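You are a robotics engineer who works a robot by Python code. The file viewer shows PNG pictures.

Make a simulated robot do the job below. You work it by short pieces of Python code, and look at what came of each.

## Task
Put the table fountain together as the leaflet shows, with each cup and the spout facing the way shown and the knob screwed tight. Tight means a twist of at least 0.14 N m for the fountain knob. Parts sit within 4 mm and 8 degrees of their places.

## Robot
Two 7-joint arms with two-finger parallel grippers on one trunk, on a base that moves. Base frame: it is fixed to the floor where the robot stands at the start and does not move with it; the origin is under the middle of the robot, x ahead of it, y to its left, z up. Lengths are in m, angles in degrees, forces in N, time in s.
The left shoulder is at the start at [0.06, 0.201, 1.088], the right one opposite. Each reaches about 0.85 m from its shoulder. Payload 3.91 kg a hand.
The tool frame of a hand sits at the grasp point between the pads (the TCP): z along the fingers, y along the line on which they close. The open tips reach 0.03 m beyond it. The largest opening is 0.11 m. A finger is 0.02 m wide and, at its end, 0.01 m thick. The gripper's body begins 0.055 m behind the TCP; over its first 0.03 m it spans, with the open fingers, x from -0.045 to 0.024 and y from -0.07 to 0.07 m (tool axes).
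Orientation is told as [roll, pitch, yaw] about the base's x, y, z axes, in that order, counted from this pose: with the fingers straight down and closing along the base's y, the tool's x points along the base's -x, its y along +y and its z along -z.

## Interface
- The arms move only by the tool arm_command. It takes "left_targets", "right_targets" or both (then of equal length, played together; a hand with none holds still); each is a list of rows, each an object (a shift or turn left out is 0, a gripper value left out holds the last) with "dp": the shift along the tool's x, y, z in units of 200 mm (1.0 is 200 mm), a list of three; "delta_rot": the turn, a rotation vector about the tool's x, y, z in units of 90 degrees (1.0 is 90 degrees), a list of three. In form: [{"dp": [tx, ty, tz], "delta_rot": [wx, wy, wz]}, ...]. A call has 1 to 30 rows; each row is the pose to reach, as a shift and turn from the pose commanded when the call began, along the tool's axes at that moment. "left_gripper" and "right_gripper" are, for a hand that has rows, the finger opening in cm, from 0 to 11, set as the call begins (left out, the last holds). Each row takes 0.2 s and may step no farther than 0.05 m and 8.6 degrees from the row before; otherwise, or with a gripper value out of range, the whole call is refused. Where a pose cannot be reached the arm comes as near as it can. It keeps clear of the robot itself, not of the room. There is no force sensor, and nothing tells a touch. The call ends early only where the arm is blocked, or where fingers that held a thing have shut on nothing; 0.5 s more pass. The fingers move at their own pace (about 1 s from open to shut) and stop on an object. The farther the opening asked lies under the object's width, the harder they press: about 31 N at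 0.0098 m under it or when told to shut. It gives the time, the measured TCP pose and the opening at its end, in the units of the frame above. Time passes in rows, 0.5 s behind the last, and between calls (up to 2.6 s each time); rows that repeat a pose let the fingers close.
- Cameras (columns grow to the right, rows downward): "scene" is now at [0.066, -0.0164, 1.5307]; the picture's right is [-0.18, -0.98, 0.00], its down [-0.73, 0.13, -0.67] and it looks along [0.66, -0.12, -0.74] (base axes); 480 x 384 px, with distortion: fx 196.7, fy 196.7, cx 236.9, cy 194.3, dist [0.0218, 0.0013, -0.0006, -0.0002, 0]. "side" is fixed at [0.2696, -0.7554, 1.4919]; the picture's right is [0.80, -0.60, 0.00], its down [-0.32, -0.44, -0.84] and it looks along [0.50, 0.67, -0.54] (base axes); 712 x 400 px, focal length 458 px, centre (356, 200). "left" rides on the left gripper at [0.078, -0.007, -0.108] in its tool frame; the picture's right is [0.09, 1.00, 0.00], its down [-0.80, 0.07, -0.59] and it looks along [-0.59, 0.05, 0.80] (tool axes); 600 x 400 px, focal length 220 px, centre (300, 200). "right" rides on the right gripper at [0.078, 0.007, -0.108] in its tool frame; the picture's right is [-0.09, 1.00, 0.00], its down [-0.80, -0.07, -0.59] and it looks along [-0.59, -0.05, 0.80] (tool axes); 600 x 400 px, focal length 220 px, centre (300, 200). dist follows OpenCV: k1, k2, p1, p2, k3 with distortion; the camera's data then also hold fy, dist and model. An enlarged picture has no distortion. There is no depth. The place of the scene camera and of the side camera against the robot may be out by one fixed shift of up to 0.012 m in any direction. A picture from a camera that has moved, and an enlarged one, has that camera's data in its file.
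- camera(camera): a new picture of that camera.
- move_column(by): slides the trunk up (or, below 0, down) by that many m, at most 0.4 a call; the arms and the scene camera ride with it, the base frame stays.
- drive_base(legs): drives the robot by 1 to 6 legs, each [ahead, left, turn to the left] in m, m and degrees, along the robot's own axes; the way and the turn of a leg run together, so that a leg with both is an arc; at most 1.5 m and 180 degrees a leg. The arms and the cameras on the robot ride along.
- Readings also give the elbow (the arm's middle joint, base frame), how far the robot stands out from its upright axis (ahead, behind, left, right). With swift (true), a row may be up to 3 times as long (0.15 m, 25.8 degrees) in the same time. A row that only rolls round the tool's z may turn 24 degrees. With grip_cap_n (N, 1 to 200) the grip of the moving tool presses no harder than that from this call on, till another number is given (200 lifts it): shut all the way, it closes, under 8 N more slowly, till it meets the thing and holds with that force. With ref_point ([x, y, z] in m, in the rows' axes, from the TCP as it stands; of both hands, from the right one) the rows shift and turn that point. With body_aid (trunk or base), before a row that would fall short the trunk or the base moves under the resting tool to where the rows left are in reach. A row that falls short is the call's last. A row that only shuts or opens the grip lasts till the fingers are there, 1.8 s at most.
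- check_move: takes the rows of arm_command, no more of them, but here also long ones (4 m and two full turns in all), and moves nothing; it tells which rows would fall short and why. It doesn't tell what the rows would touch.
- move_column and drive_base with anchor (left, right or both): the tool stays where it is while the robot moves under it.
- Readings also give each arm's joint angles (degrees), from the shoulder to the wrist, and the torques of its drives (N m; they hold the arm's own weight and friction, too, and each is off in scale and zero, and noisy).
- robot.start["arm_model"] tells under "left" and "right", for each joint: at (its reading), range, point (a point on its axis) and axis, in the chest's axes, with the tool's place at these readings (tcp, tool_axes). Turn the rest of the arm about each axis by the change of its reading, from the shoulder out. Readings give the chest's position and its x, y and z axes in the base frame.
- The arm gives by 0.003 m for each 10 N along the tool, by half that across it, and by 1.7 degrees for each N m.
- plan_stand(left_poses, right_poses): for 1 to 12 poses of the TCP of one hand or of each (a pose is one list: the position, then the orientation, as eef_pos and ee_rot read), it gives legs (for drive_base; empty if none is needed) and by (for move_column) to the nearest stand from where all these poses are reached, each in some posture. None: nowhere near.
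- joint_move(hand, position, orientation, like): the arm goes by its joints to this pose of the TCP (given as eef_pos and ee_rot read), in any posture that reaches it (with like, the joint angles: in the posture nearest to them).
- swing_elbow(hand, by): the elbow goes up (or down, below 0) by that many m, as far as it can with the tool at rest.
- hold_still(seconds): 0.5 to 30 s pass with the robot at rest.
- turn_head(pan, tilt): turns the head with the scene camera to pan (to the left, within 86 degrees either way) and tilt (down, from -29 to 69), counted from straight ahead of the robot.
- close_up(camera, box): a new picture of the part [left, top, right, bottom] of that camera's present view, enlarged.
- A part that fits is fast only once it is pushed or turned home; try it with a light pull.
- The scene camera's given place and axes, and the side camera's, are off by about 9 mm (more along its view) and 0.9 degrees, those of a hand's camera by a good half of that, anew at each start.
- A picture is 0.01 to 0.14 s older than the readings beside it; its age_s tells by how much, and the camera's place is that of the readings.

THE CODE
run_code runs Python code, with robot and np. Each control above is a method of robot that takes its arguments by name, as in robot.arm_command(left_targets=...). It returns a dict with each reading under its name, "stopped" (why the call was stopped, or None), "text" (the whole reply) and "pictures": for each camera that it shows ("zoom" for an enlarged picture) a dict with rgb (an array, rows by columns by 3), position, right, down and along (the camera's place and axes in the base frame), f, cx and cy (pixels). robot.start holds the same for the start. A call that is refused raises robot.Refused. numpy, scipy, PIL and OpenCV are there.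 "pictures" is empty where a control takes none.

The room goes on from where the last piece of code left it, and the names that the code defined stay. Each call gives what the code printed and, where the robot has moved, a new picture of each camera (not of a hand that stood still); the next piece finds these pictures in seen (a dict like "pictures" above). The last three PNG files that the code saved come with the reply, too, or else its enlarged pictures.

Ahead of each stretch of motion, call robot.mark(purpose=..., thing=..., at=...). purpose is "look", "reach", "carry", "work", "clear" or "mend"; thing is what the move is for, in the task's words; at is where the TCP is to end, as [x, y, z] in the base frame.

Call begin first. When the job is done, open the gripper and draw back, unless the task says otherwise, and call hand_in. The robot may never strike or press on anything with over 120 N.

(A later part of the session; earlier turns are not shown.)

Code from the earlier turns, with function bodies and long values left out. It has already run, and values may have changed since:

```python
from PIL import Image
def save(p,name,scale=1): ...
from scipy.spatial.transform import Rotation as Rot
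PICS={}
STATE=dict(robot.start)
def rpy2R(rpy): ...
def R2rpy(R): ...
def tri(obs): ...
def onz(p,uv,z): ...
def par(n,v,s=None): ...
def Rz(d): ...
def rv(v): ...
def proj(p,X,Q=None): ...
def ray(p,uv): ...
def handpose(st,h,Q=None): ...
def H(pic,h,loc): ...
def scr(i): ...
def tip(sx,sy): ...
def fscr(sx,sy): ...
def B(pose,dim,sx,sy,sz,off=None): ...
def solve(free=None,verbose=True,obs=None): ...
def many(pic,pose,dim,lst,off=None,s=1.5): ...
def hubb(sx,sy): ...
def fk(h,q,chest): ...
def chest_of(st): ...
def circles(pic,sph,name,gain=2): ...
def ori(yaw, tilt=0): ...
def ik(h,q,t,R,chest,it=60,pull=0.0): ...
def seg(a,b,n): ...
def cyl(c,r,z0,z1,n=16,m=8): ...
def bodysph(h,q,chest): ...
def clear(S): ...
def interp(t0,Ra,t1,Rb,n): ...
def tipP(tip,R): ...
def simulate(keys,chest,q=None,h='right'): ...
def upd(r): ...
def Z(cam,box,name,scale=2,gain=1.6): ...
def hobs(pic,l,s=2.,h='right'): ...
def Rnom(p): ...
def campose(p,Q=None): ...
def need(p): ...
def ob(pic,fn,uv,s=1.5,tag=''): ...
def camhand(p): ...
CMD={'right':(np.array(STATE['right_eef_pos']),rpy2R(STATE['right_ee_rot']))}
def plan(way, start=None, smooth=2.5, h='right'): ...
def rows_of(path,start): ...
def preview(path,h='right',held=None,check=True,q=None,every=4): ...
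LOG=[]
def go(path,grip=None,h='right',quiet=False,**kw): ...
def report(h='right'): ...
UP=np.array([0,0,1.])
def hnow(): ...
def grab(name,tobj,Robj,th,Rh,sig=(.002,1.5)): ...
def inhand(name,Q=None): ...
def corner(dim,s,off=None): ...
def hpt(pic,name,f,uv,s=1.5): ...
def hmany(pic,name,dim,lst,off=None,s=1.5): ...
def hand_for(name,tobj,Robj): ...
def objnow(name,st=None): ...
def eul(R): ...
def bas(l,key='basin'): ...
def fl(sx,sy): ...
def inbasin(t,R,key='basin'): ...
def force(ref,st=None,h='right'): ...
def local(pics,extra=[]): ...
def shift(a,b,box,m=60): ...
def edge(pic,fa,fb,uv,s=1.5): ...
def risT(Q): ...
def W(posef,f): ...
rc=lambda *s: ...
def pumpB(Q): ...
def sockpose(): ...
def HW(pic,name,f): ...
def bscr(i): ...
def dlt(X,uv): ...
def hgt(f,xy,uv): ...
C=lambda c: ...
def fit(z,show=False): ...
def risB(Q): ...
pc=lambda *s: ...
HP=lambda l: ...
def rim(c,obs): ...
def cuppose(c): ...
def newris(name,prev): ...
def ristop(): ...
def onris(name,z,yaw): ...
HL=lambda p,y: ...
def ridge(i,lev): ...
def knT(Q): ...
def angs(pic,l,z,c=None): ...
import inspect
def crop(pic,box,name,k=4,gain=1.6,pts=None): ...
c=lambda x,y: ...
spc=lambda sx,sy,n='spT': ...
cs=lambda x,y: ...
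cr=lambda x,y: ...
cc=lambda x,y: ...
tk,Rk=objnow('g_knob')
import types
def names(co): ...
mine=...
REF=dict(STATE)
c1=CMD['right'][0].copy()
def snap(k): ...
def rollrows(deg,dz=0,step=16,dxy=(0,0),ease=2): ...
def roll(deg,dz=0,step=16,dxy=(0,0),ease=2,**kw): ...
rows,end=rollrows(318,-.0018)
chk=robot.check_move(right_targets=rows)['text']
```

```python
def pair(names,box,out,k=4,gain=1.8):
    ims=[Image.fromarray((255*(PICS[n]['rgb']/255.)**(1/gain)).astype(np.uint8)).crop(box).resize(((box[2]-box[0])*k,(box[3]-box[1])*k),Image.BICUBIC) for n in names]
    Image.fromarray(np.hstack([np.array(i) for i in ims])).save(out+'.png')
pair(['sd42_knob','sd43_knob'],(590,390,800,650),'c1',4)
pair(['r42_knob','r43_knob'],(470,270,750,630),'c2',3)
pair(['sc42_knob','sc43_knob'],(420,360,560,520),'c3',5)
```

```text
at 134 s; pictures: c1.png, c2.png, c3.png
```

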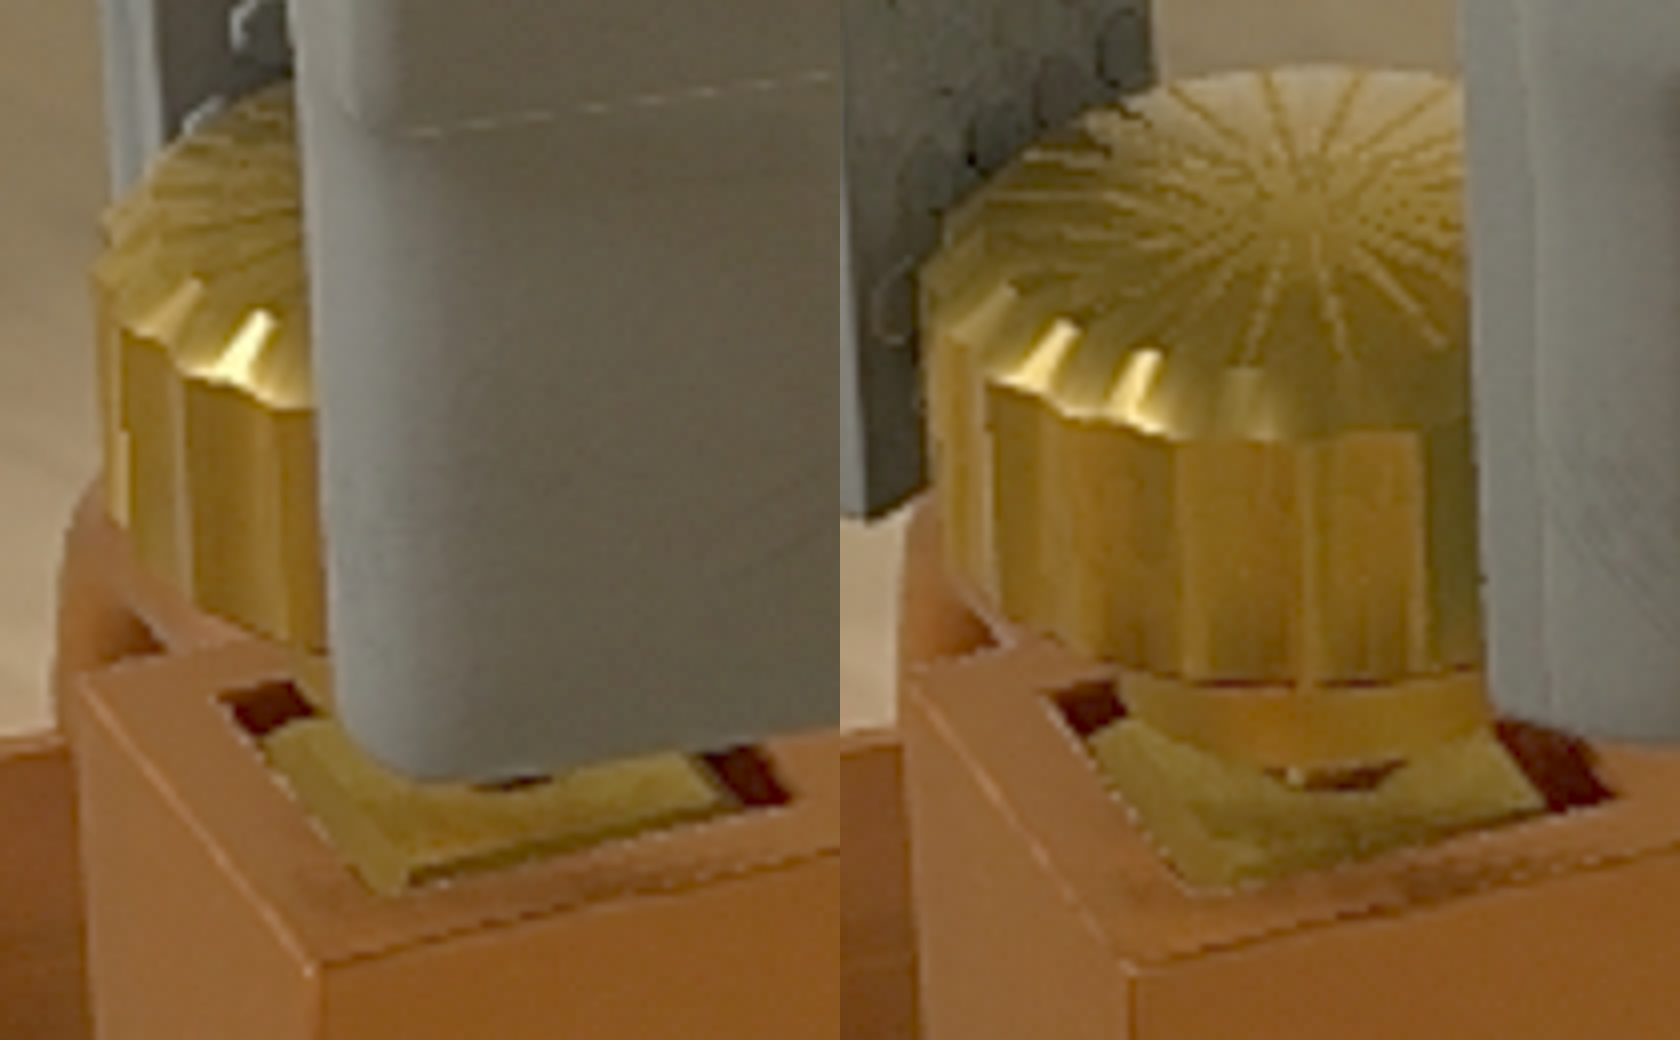

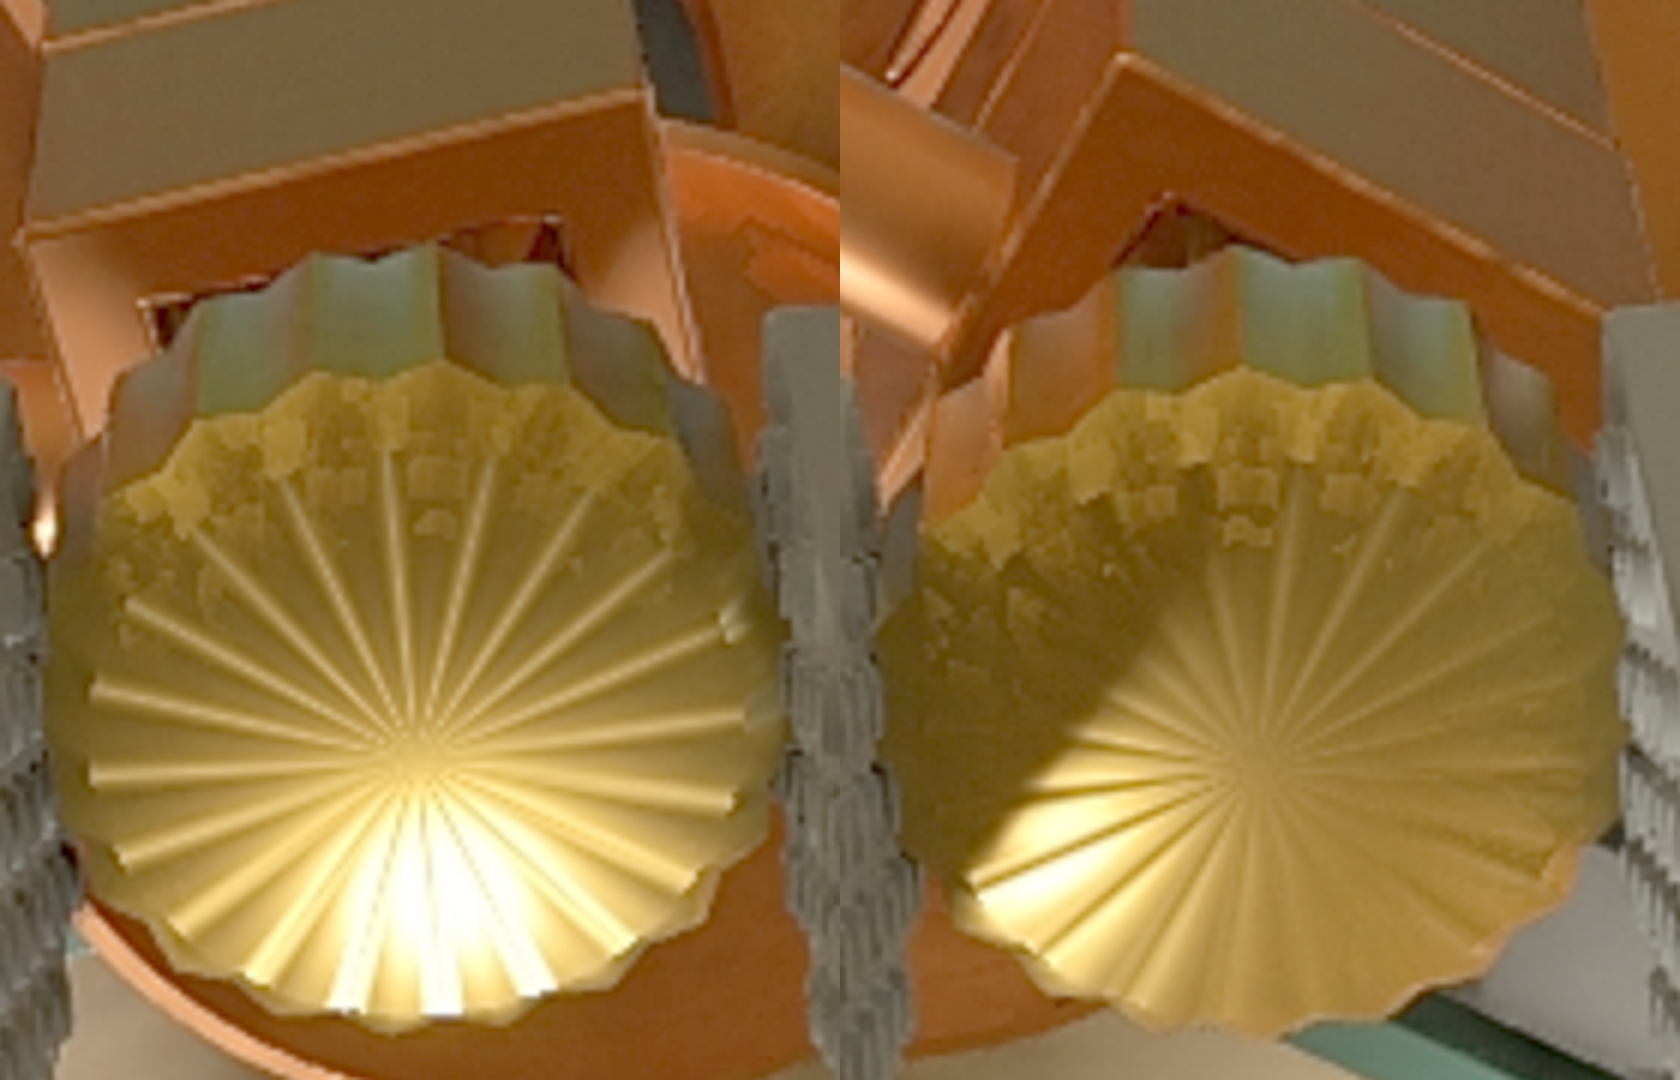

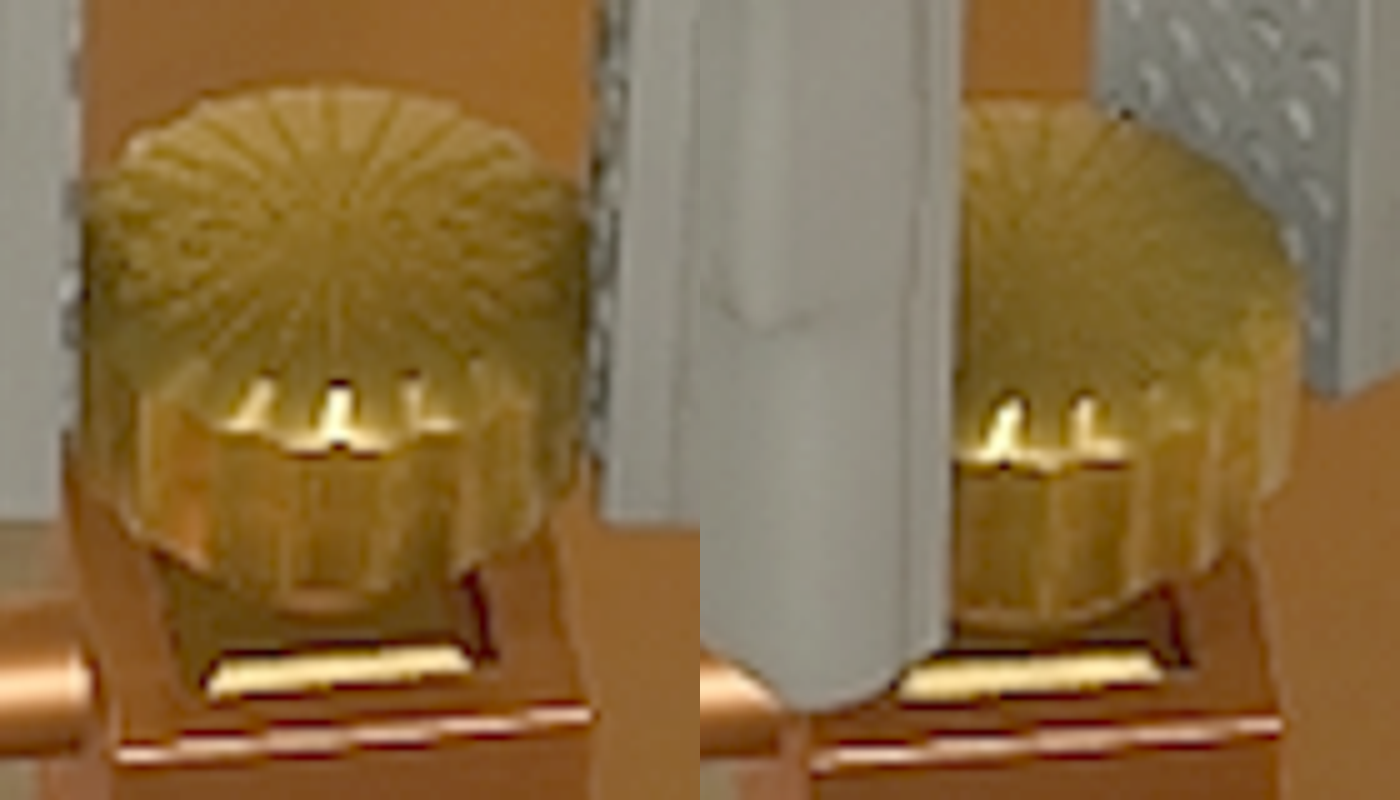

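```python
STILL={'dp':[0,0,0],'delta_rot':[0,0,0]}
def roll(deg,dz=0,step=16,dxy=(0,0),ease=2,wait=0,**kw):
    rows,end=rollrows(deg,dz,step,dxy,ease);rows=[STILL]*wait+rows;t_=STATE['clock']
    r=upd(robot.arm_command(right_targets=rows,**kw));CMD['right']=end;LOG.append((end,dict(STATE)))
    if r['stopped']: print('STOPPED',r['text']);raise RuntimeError('stopped')
    report('right');print('  rows',len(rows),'dt %.1f'%(STATE['clock']-t_),'F',force(REF),'room',STATE["right joints allow a turn about the tool's z of"]);return r
robot.mark(purpose='work',thing='fountain knob',at=[.65,-.127,1.135])
r=roll(-318,.0016,step=23,ease=1,wait=1,right_gripper=4.0)
snap(44)
print('spout',shift('sd40b','sd44_knob',(600,640,850,780)),shift('sc40_knob','sc44_knob',(320,510,545,650)),'basin',shift('sc40_knob','sc44_knob',(120,660,340,760)))
print('hand',shift('sd42_knob','sd44_knob',(830,10,950,125)),shift('sc42_knob','sc44_knob',(250,80,750,230)))
print('knob',shift('sd43_knob','sd44_knob',(612,450,660,560),20),shift('sc42_knob','sc44_knob',(445,375,530,485),20))
```

```text
t 138.3 pos [0.6509, -0.127, 1.1364] [0.1, 0.1, 160.2] err mm [-0.3  0.8  1.7] deg [-0.13 -0.06  0.2 ] gap 0.0408
  q [26.4, -6.1, -9.8, 97.0, -17.6, 77.3, -158.5] tq [-1.24, -6.72, 2.03, -5.94, -0.08, -0.03, 0.07] elbow [0.343, -0.1357, 1.4068] chest z 1.0875
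  rows 16 dt 4.1 F [ 0.2 -0.1  0.2] room [330.0, -10.0]
spout [-1.98 -0.26  0.97] [-1.08  0.82  0.91] basin [0.05 0.38 0.98]
hand [4.04 6.97 0.99] [-6.44  4.68  0.95]
knob [ 3.2  -1.44  0.84] [-7.05  2.66  0.8 ]
at 138 s; pictures: scene, right, side, r44_knob.png, sd44_knob.png, sc44_knob.png
```

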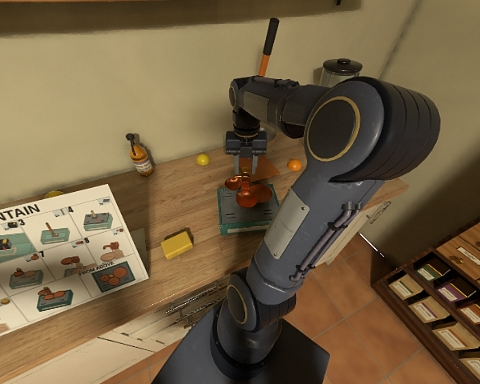

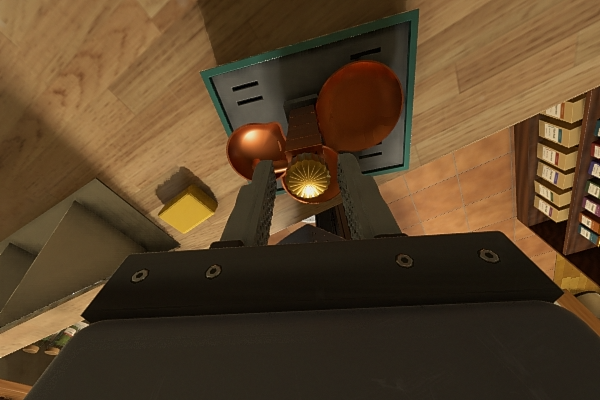

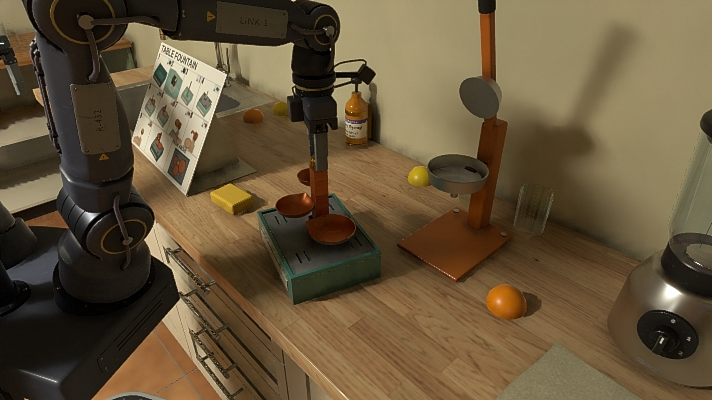

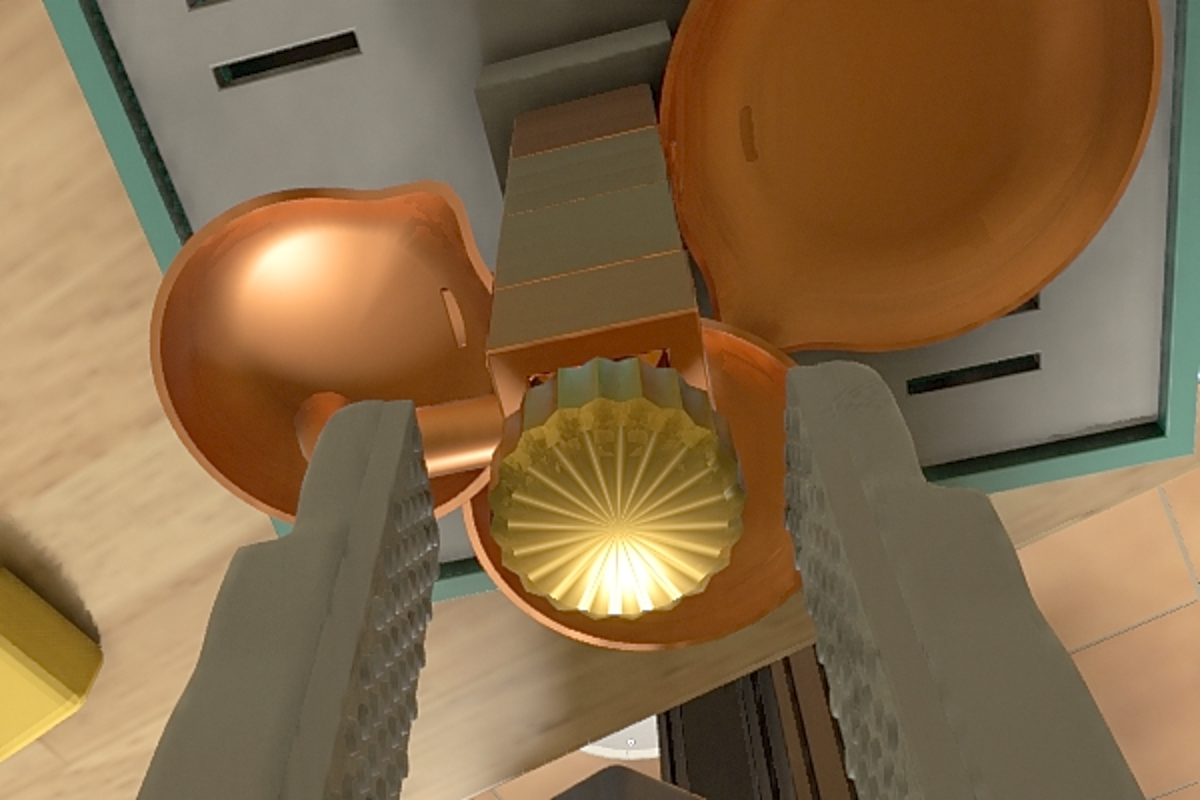

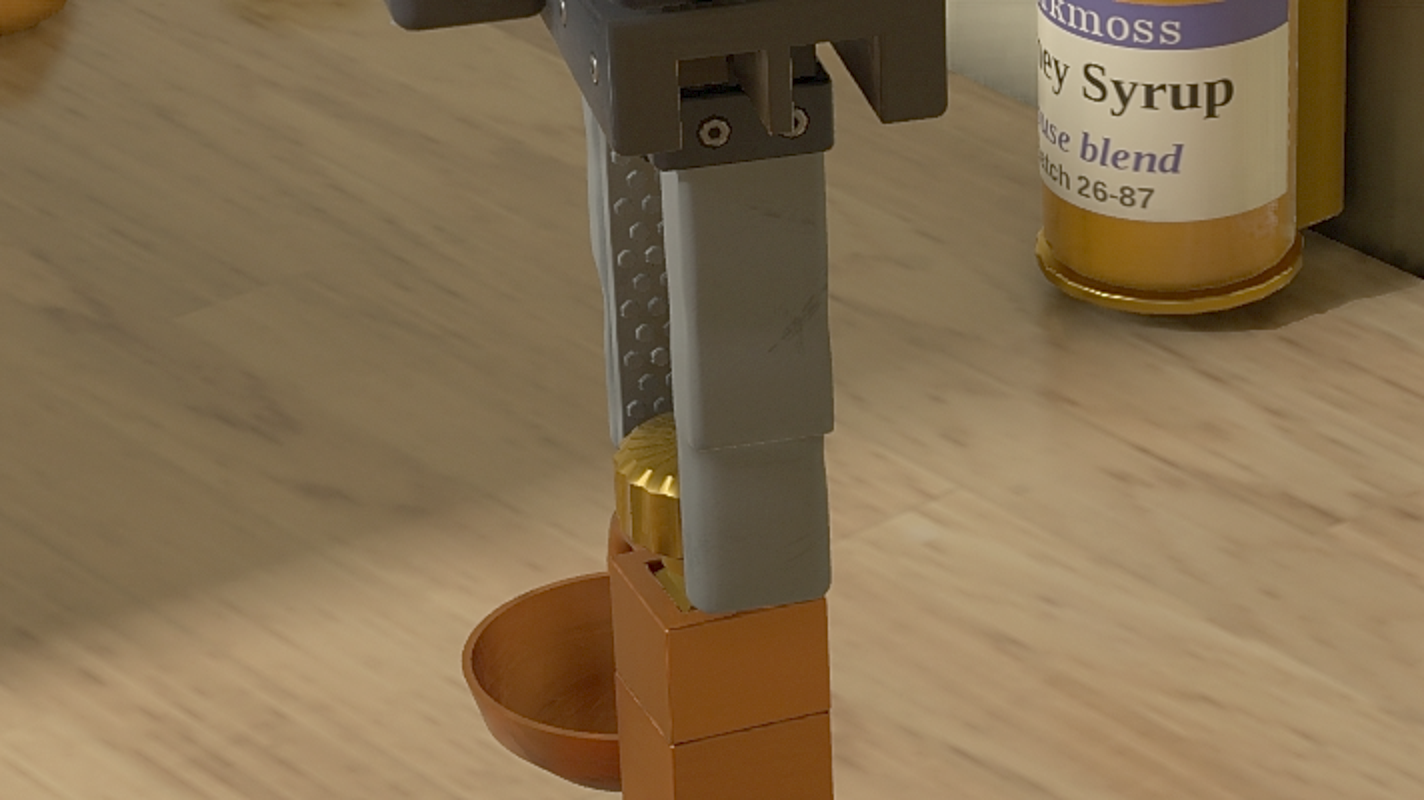

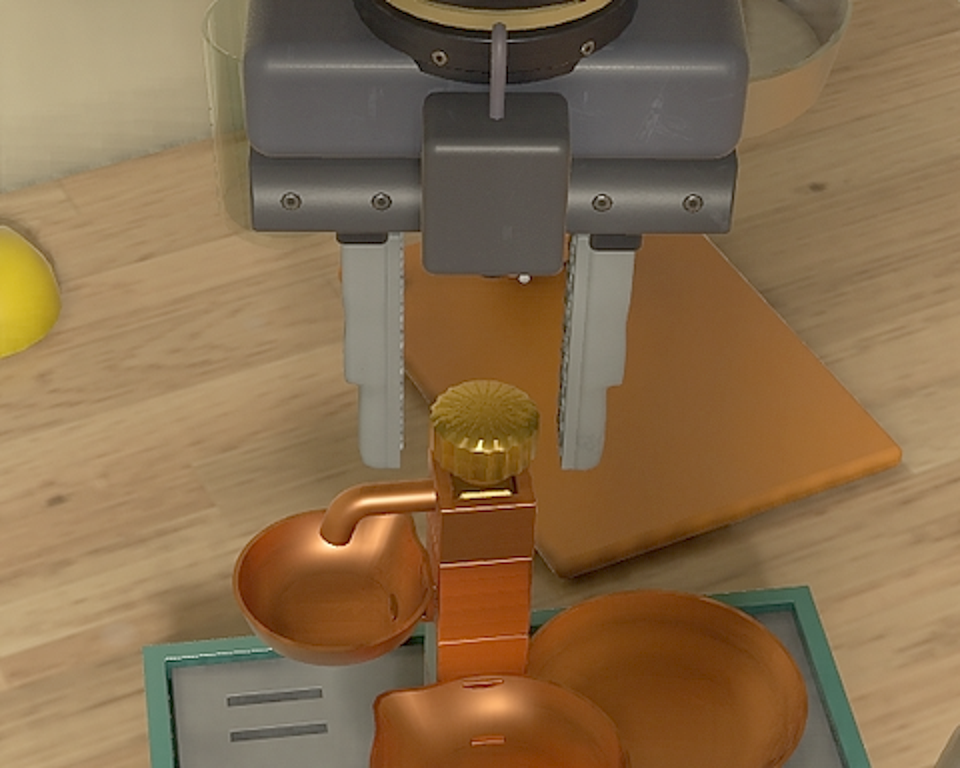

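```python
r=roll(324,-.0012,step=23,ease=1,wait=1,right_gripper=0)
snap(45)
def rep(k):
    print('spout',shift('sd40b','sd%d_knob'%k,(600,640,850,780)),shift('sc40_knob','sc%d_knob'%k,(320,510,545,650)),'basin',shift('sc40_knob','sc%d_knob'%k,(120,660,340,760)))
rep(45)
print('hand',shift('sd43_knob','sd45_knob',(700,5,960,125)),shift('sc43_knob','sc45_knob',(250,80,700,270)))
print('knob',shift('sd43_knob','sd45_knob',(612,400,745,565),20))
pair(['sd43_knob','sd45_knob'],(590,390,800,650),'c1',4)
pair(['r44_knob','r45_knob'],(470,270,750,630),'c2',3)
```

```text
t 143.0 pos [0.6496, -0.1257, 1.1335] [0.0, 0.1, -164.0] err mm [-1.6  2.1  0. ] deg [ 0.03 -0.1   0.  ] gap 0.0274
  q [42.8, -6.3, 4.6, 97.5, -15.4, 76.3, 163.6] tq [-0.91, -7.81, 1.41, -5.29, -0.07, 0.2, 0.08] elbow [0.3437, -0.1275, 1.4119] chest z 1.0875
  rows 17 dt 4.7 F [1.6 0.1 0.2] room [10.0, -340.0]
spout [-5.57 -0.77  0.92] [-1.75  1.17  0.79] basin [0.32 0.43 0.96]
hand [-35.34  19.78   0.65] [-11.96  -4.22   0.7 ]
knob [0.29 5.62 0.86]
at 143 s; pictures: scene, right, side, sc45_knob.png, c1.png, c2.png
```

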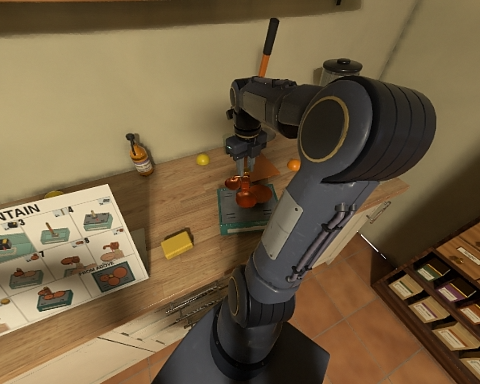

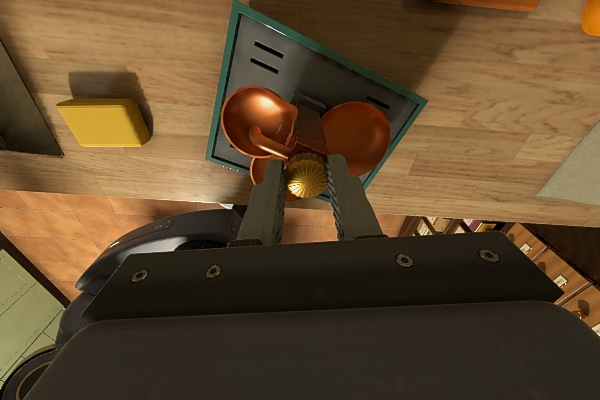

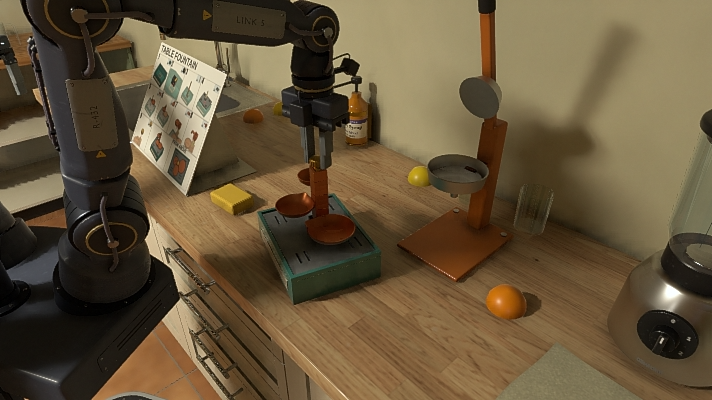

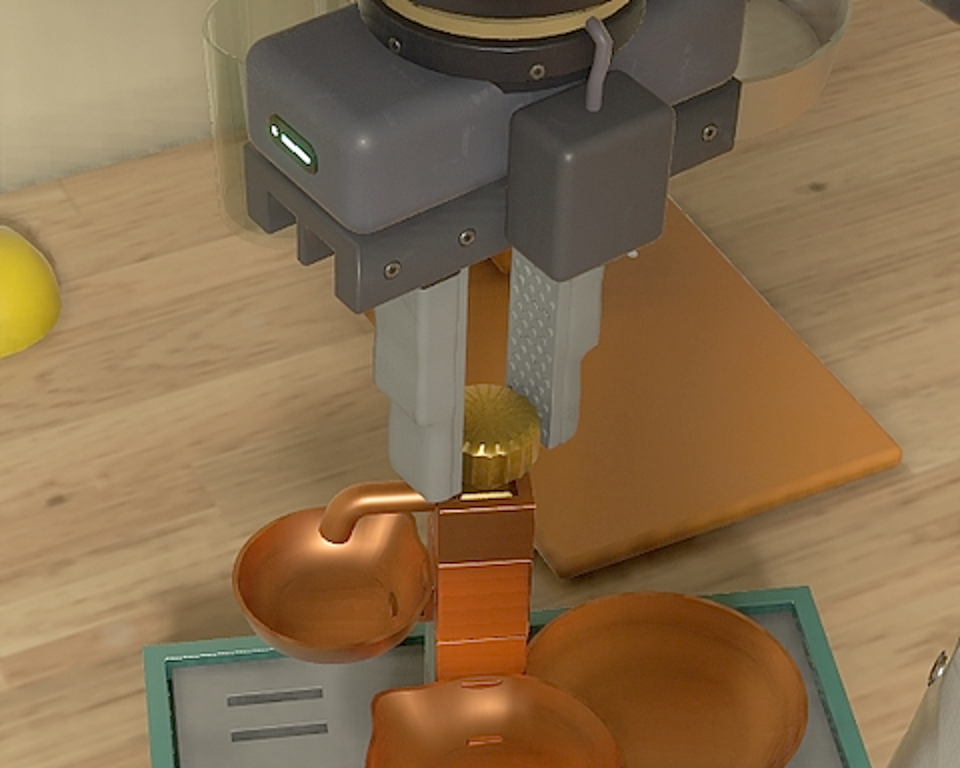

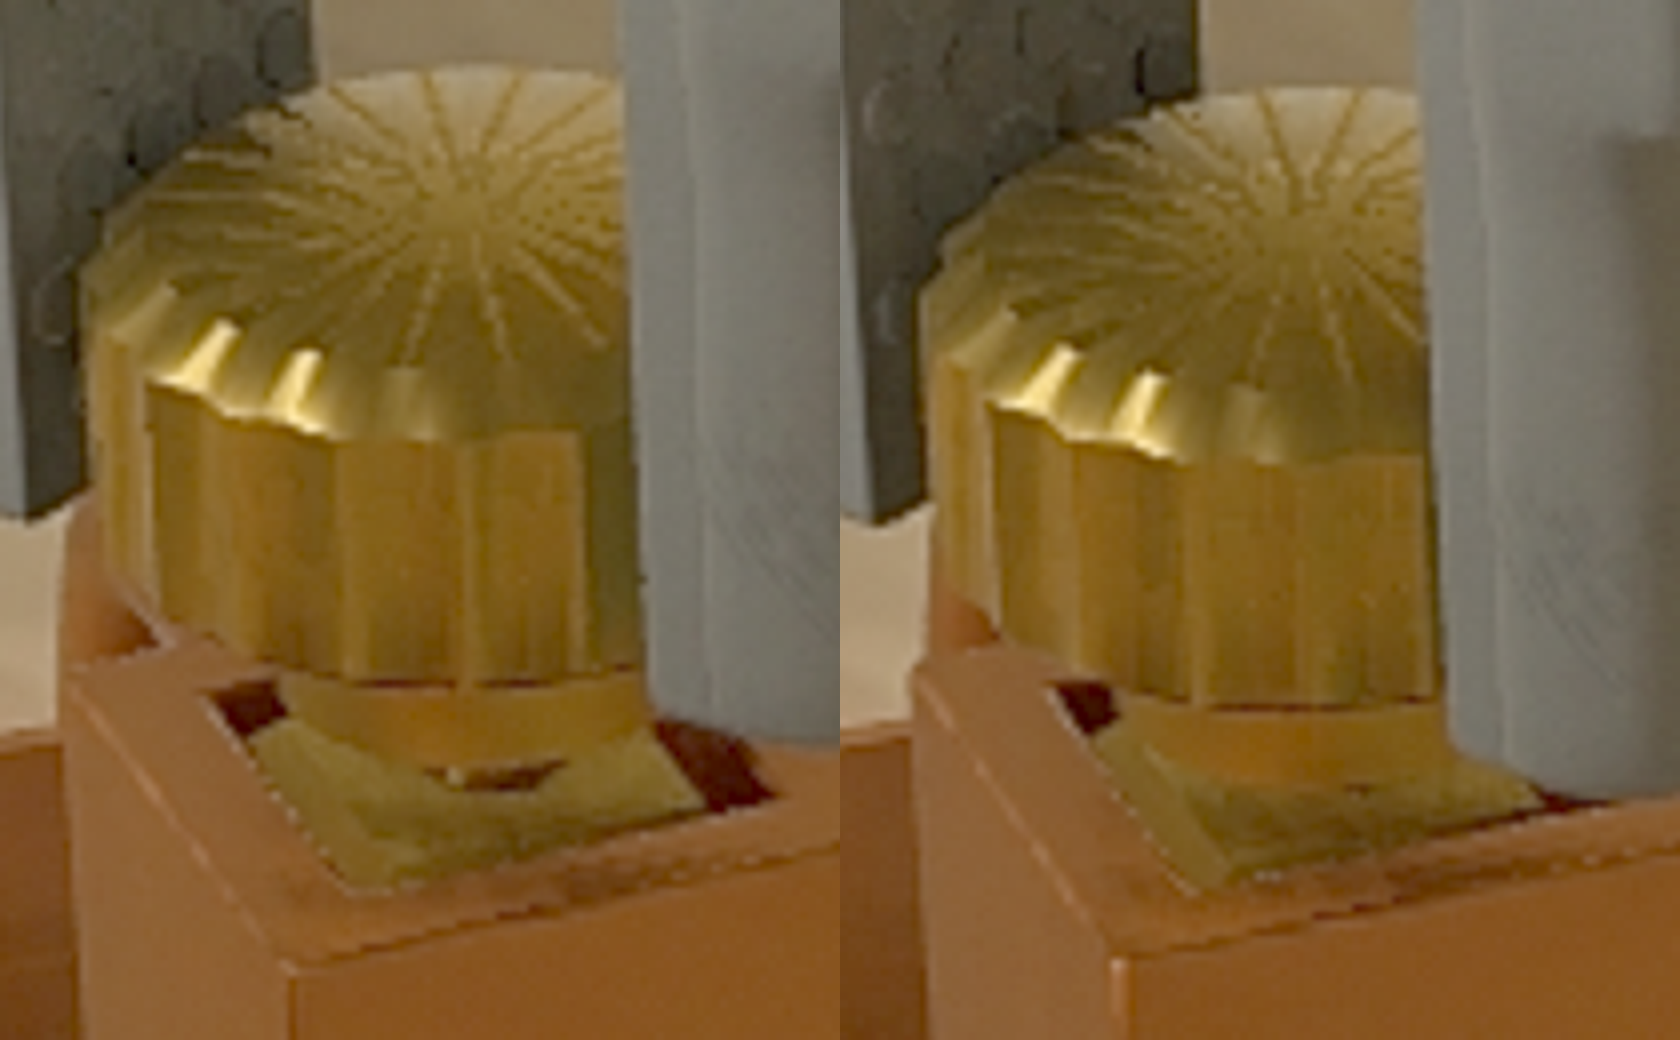

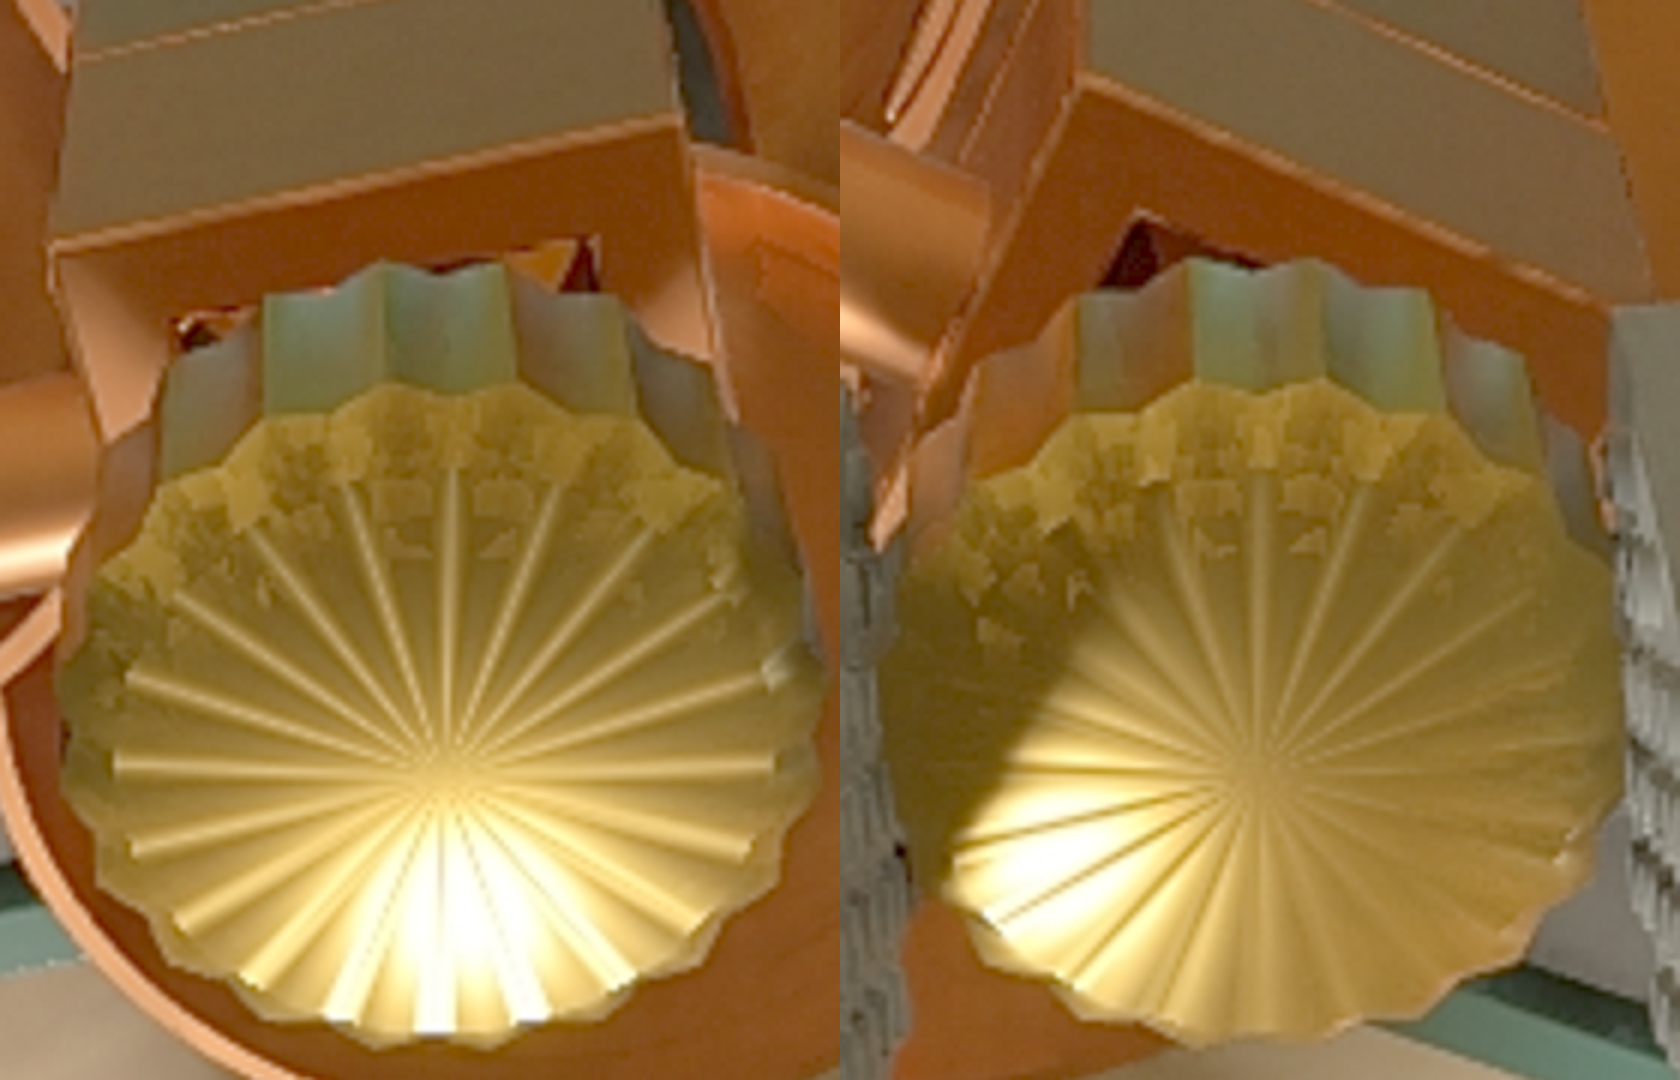

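```python
def stroke(k,deg=324,back=324):
    roll(-back,0,step=23,ease=1,wait=1,right_gripper=3.8)
    Z('right',[200,90,410,230],'r%d_knob'%k);Z('scene',[205,135,285,199],'sc%d_knob'%k)
    s_=shift('r44_knob','r%d_knob'%k,(500,400,735,615),30);print('  knob in open hand',s_)
    assert abs(s_[0]+10)<22
    roll(deg,-.0009*deg/324,step=23,ease=1,wait=1,right_gripper=0)
    snap(k+1);rep(k+1)
    s_=shift('sd%d_knob'%(k-1),'sd%d_knob'%(k+1),(612,405,730,565),20);print('  knob',s_)
    return s_
s_=stroke(46);last=47
if s_[1]>4 and STATE['right_joint torques'][6]<.16:
    s_=stroke(48);last=49
pair(['sd45_knob','sd%d_knob'%last],(590,390,800,650),'c1',4)
pair(['r%d_knob'%(last-1),'r%d_knob'%last],(470,270,750,630),'c2',3)
```

```text
t 147.2 pos [0.6508, -0.1282, 1.1349] [0.1, -0.2, 160.1] err mm [-0.4 -0.4  1.4] deg [-0.03  0.22  0.1 ] gap 0.038
  q [25.4, -6.0, -10.8, 97.0, -17.6, 77.5, -158.5] tq [-1.13, -6.57, 1.65, -5.92, 0.02, -0.12, 0.07] elbow [0.3449, -0.1355, 1.4078] chest z 1.0864
  rows 17 dt 4.2 F [-0.2 -0.3  0.9] room [330.0, -10.0]
  knob in open hand [-15.54   2.45   0.97]
t 151.8 pos [0.6487, -0.1273, 1.1324] [-0.1, 0.1, -163.9] err mm [-2.5  0.5 -0.2] deg [ 0.12 -0.07  0.1 ] gap 0.0272
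  q [47.6, -6.0, 8.8, 97.2, -14.8, 76.4, 162.8] tq [-1.46, -8.99, 1.53, -6.45, -0.27, -0.05, 0.04] elbow [0.3457, -0.1234, 1.4155] chest z 1.0881
  rows 17 dt 4.6 F [ 0.4  1.  -2.9] room [10.0, -340.0]
spout [-2.38 -1.25  0.92] [-2.13 -0.29  0.8 ] basin [0.23 0.2  0.97]
  knob [8.6  3.19 0.95]
at 152 s; pictures: scene, side, sc47_knob.png, c1.png, c2.png
```

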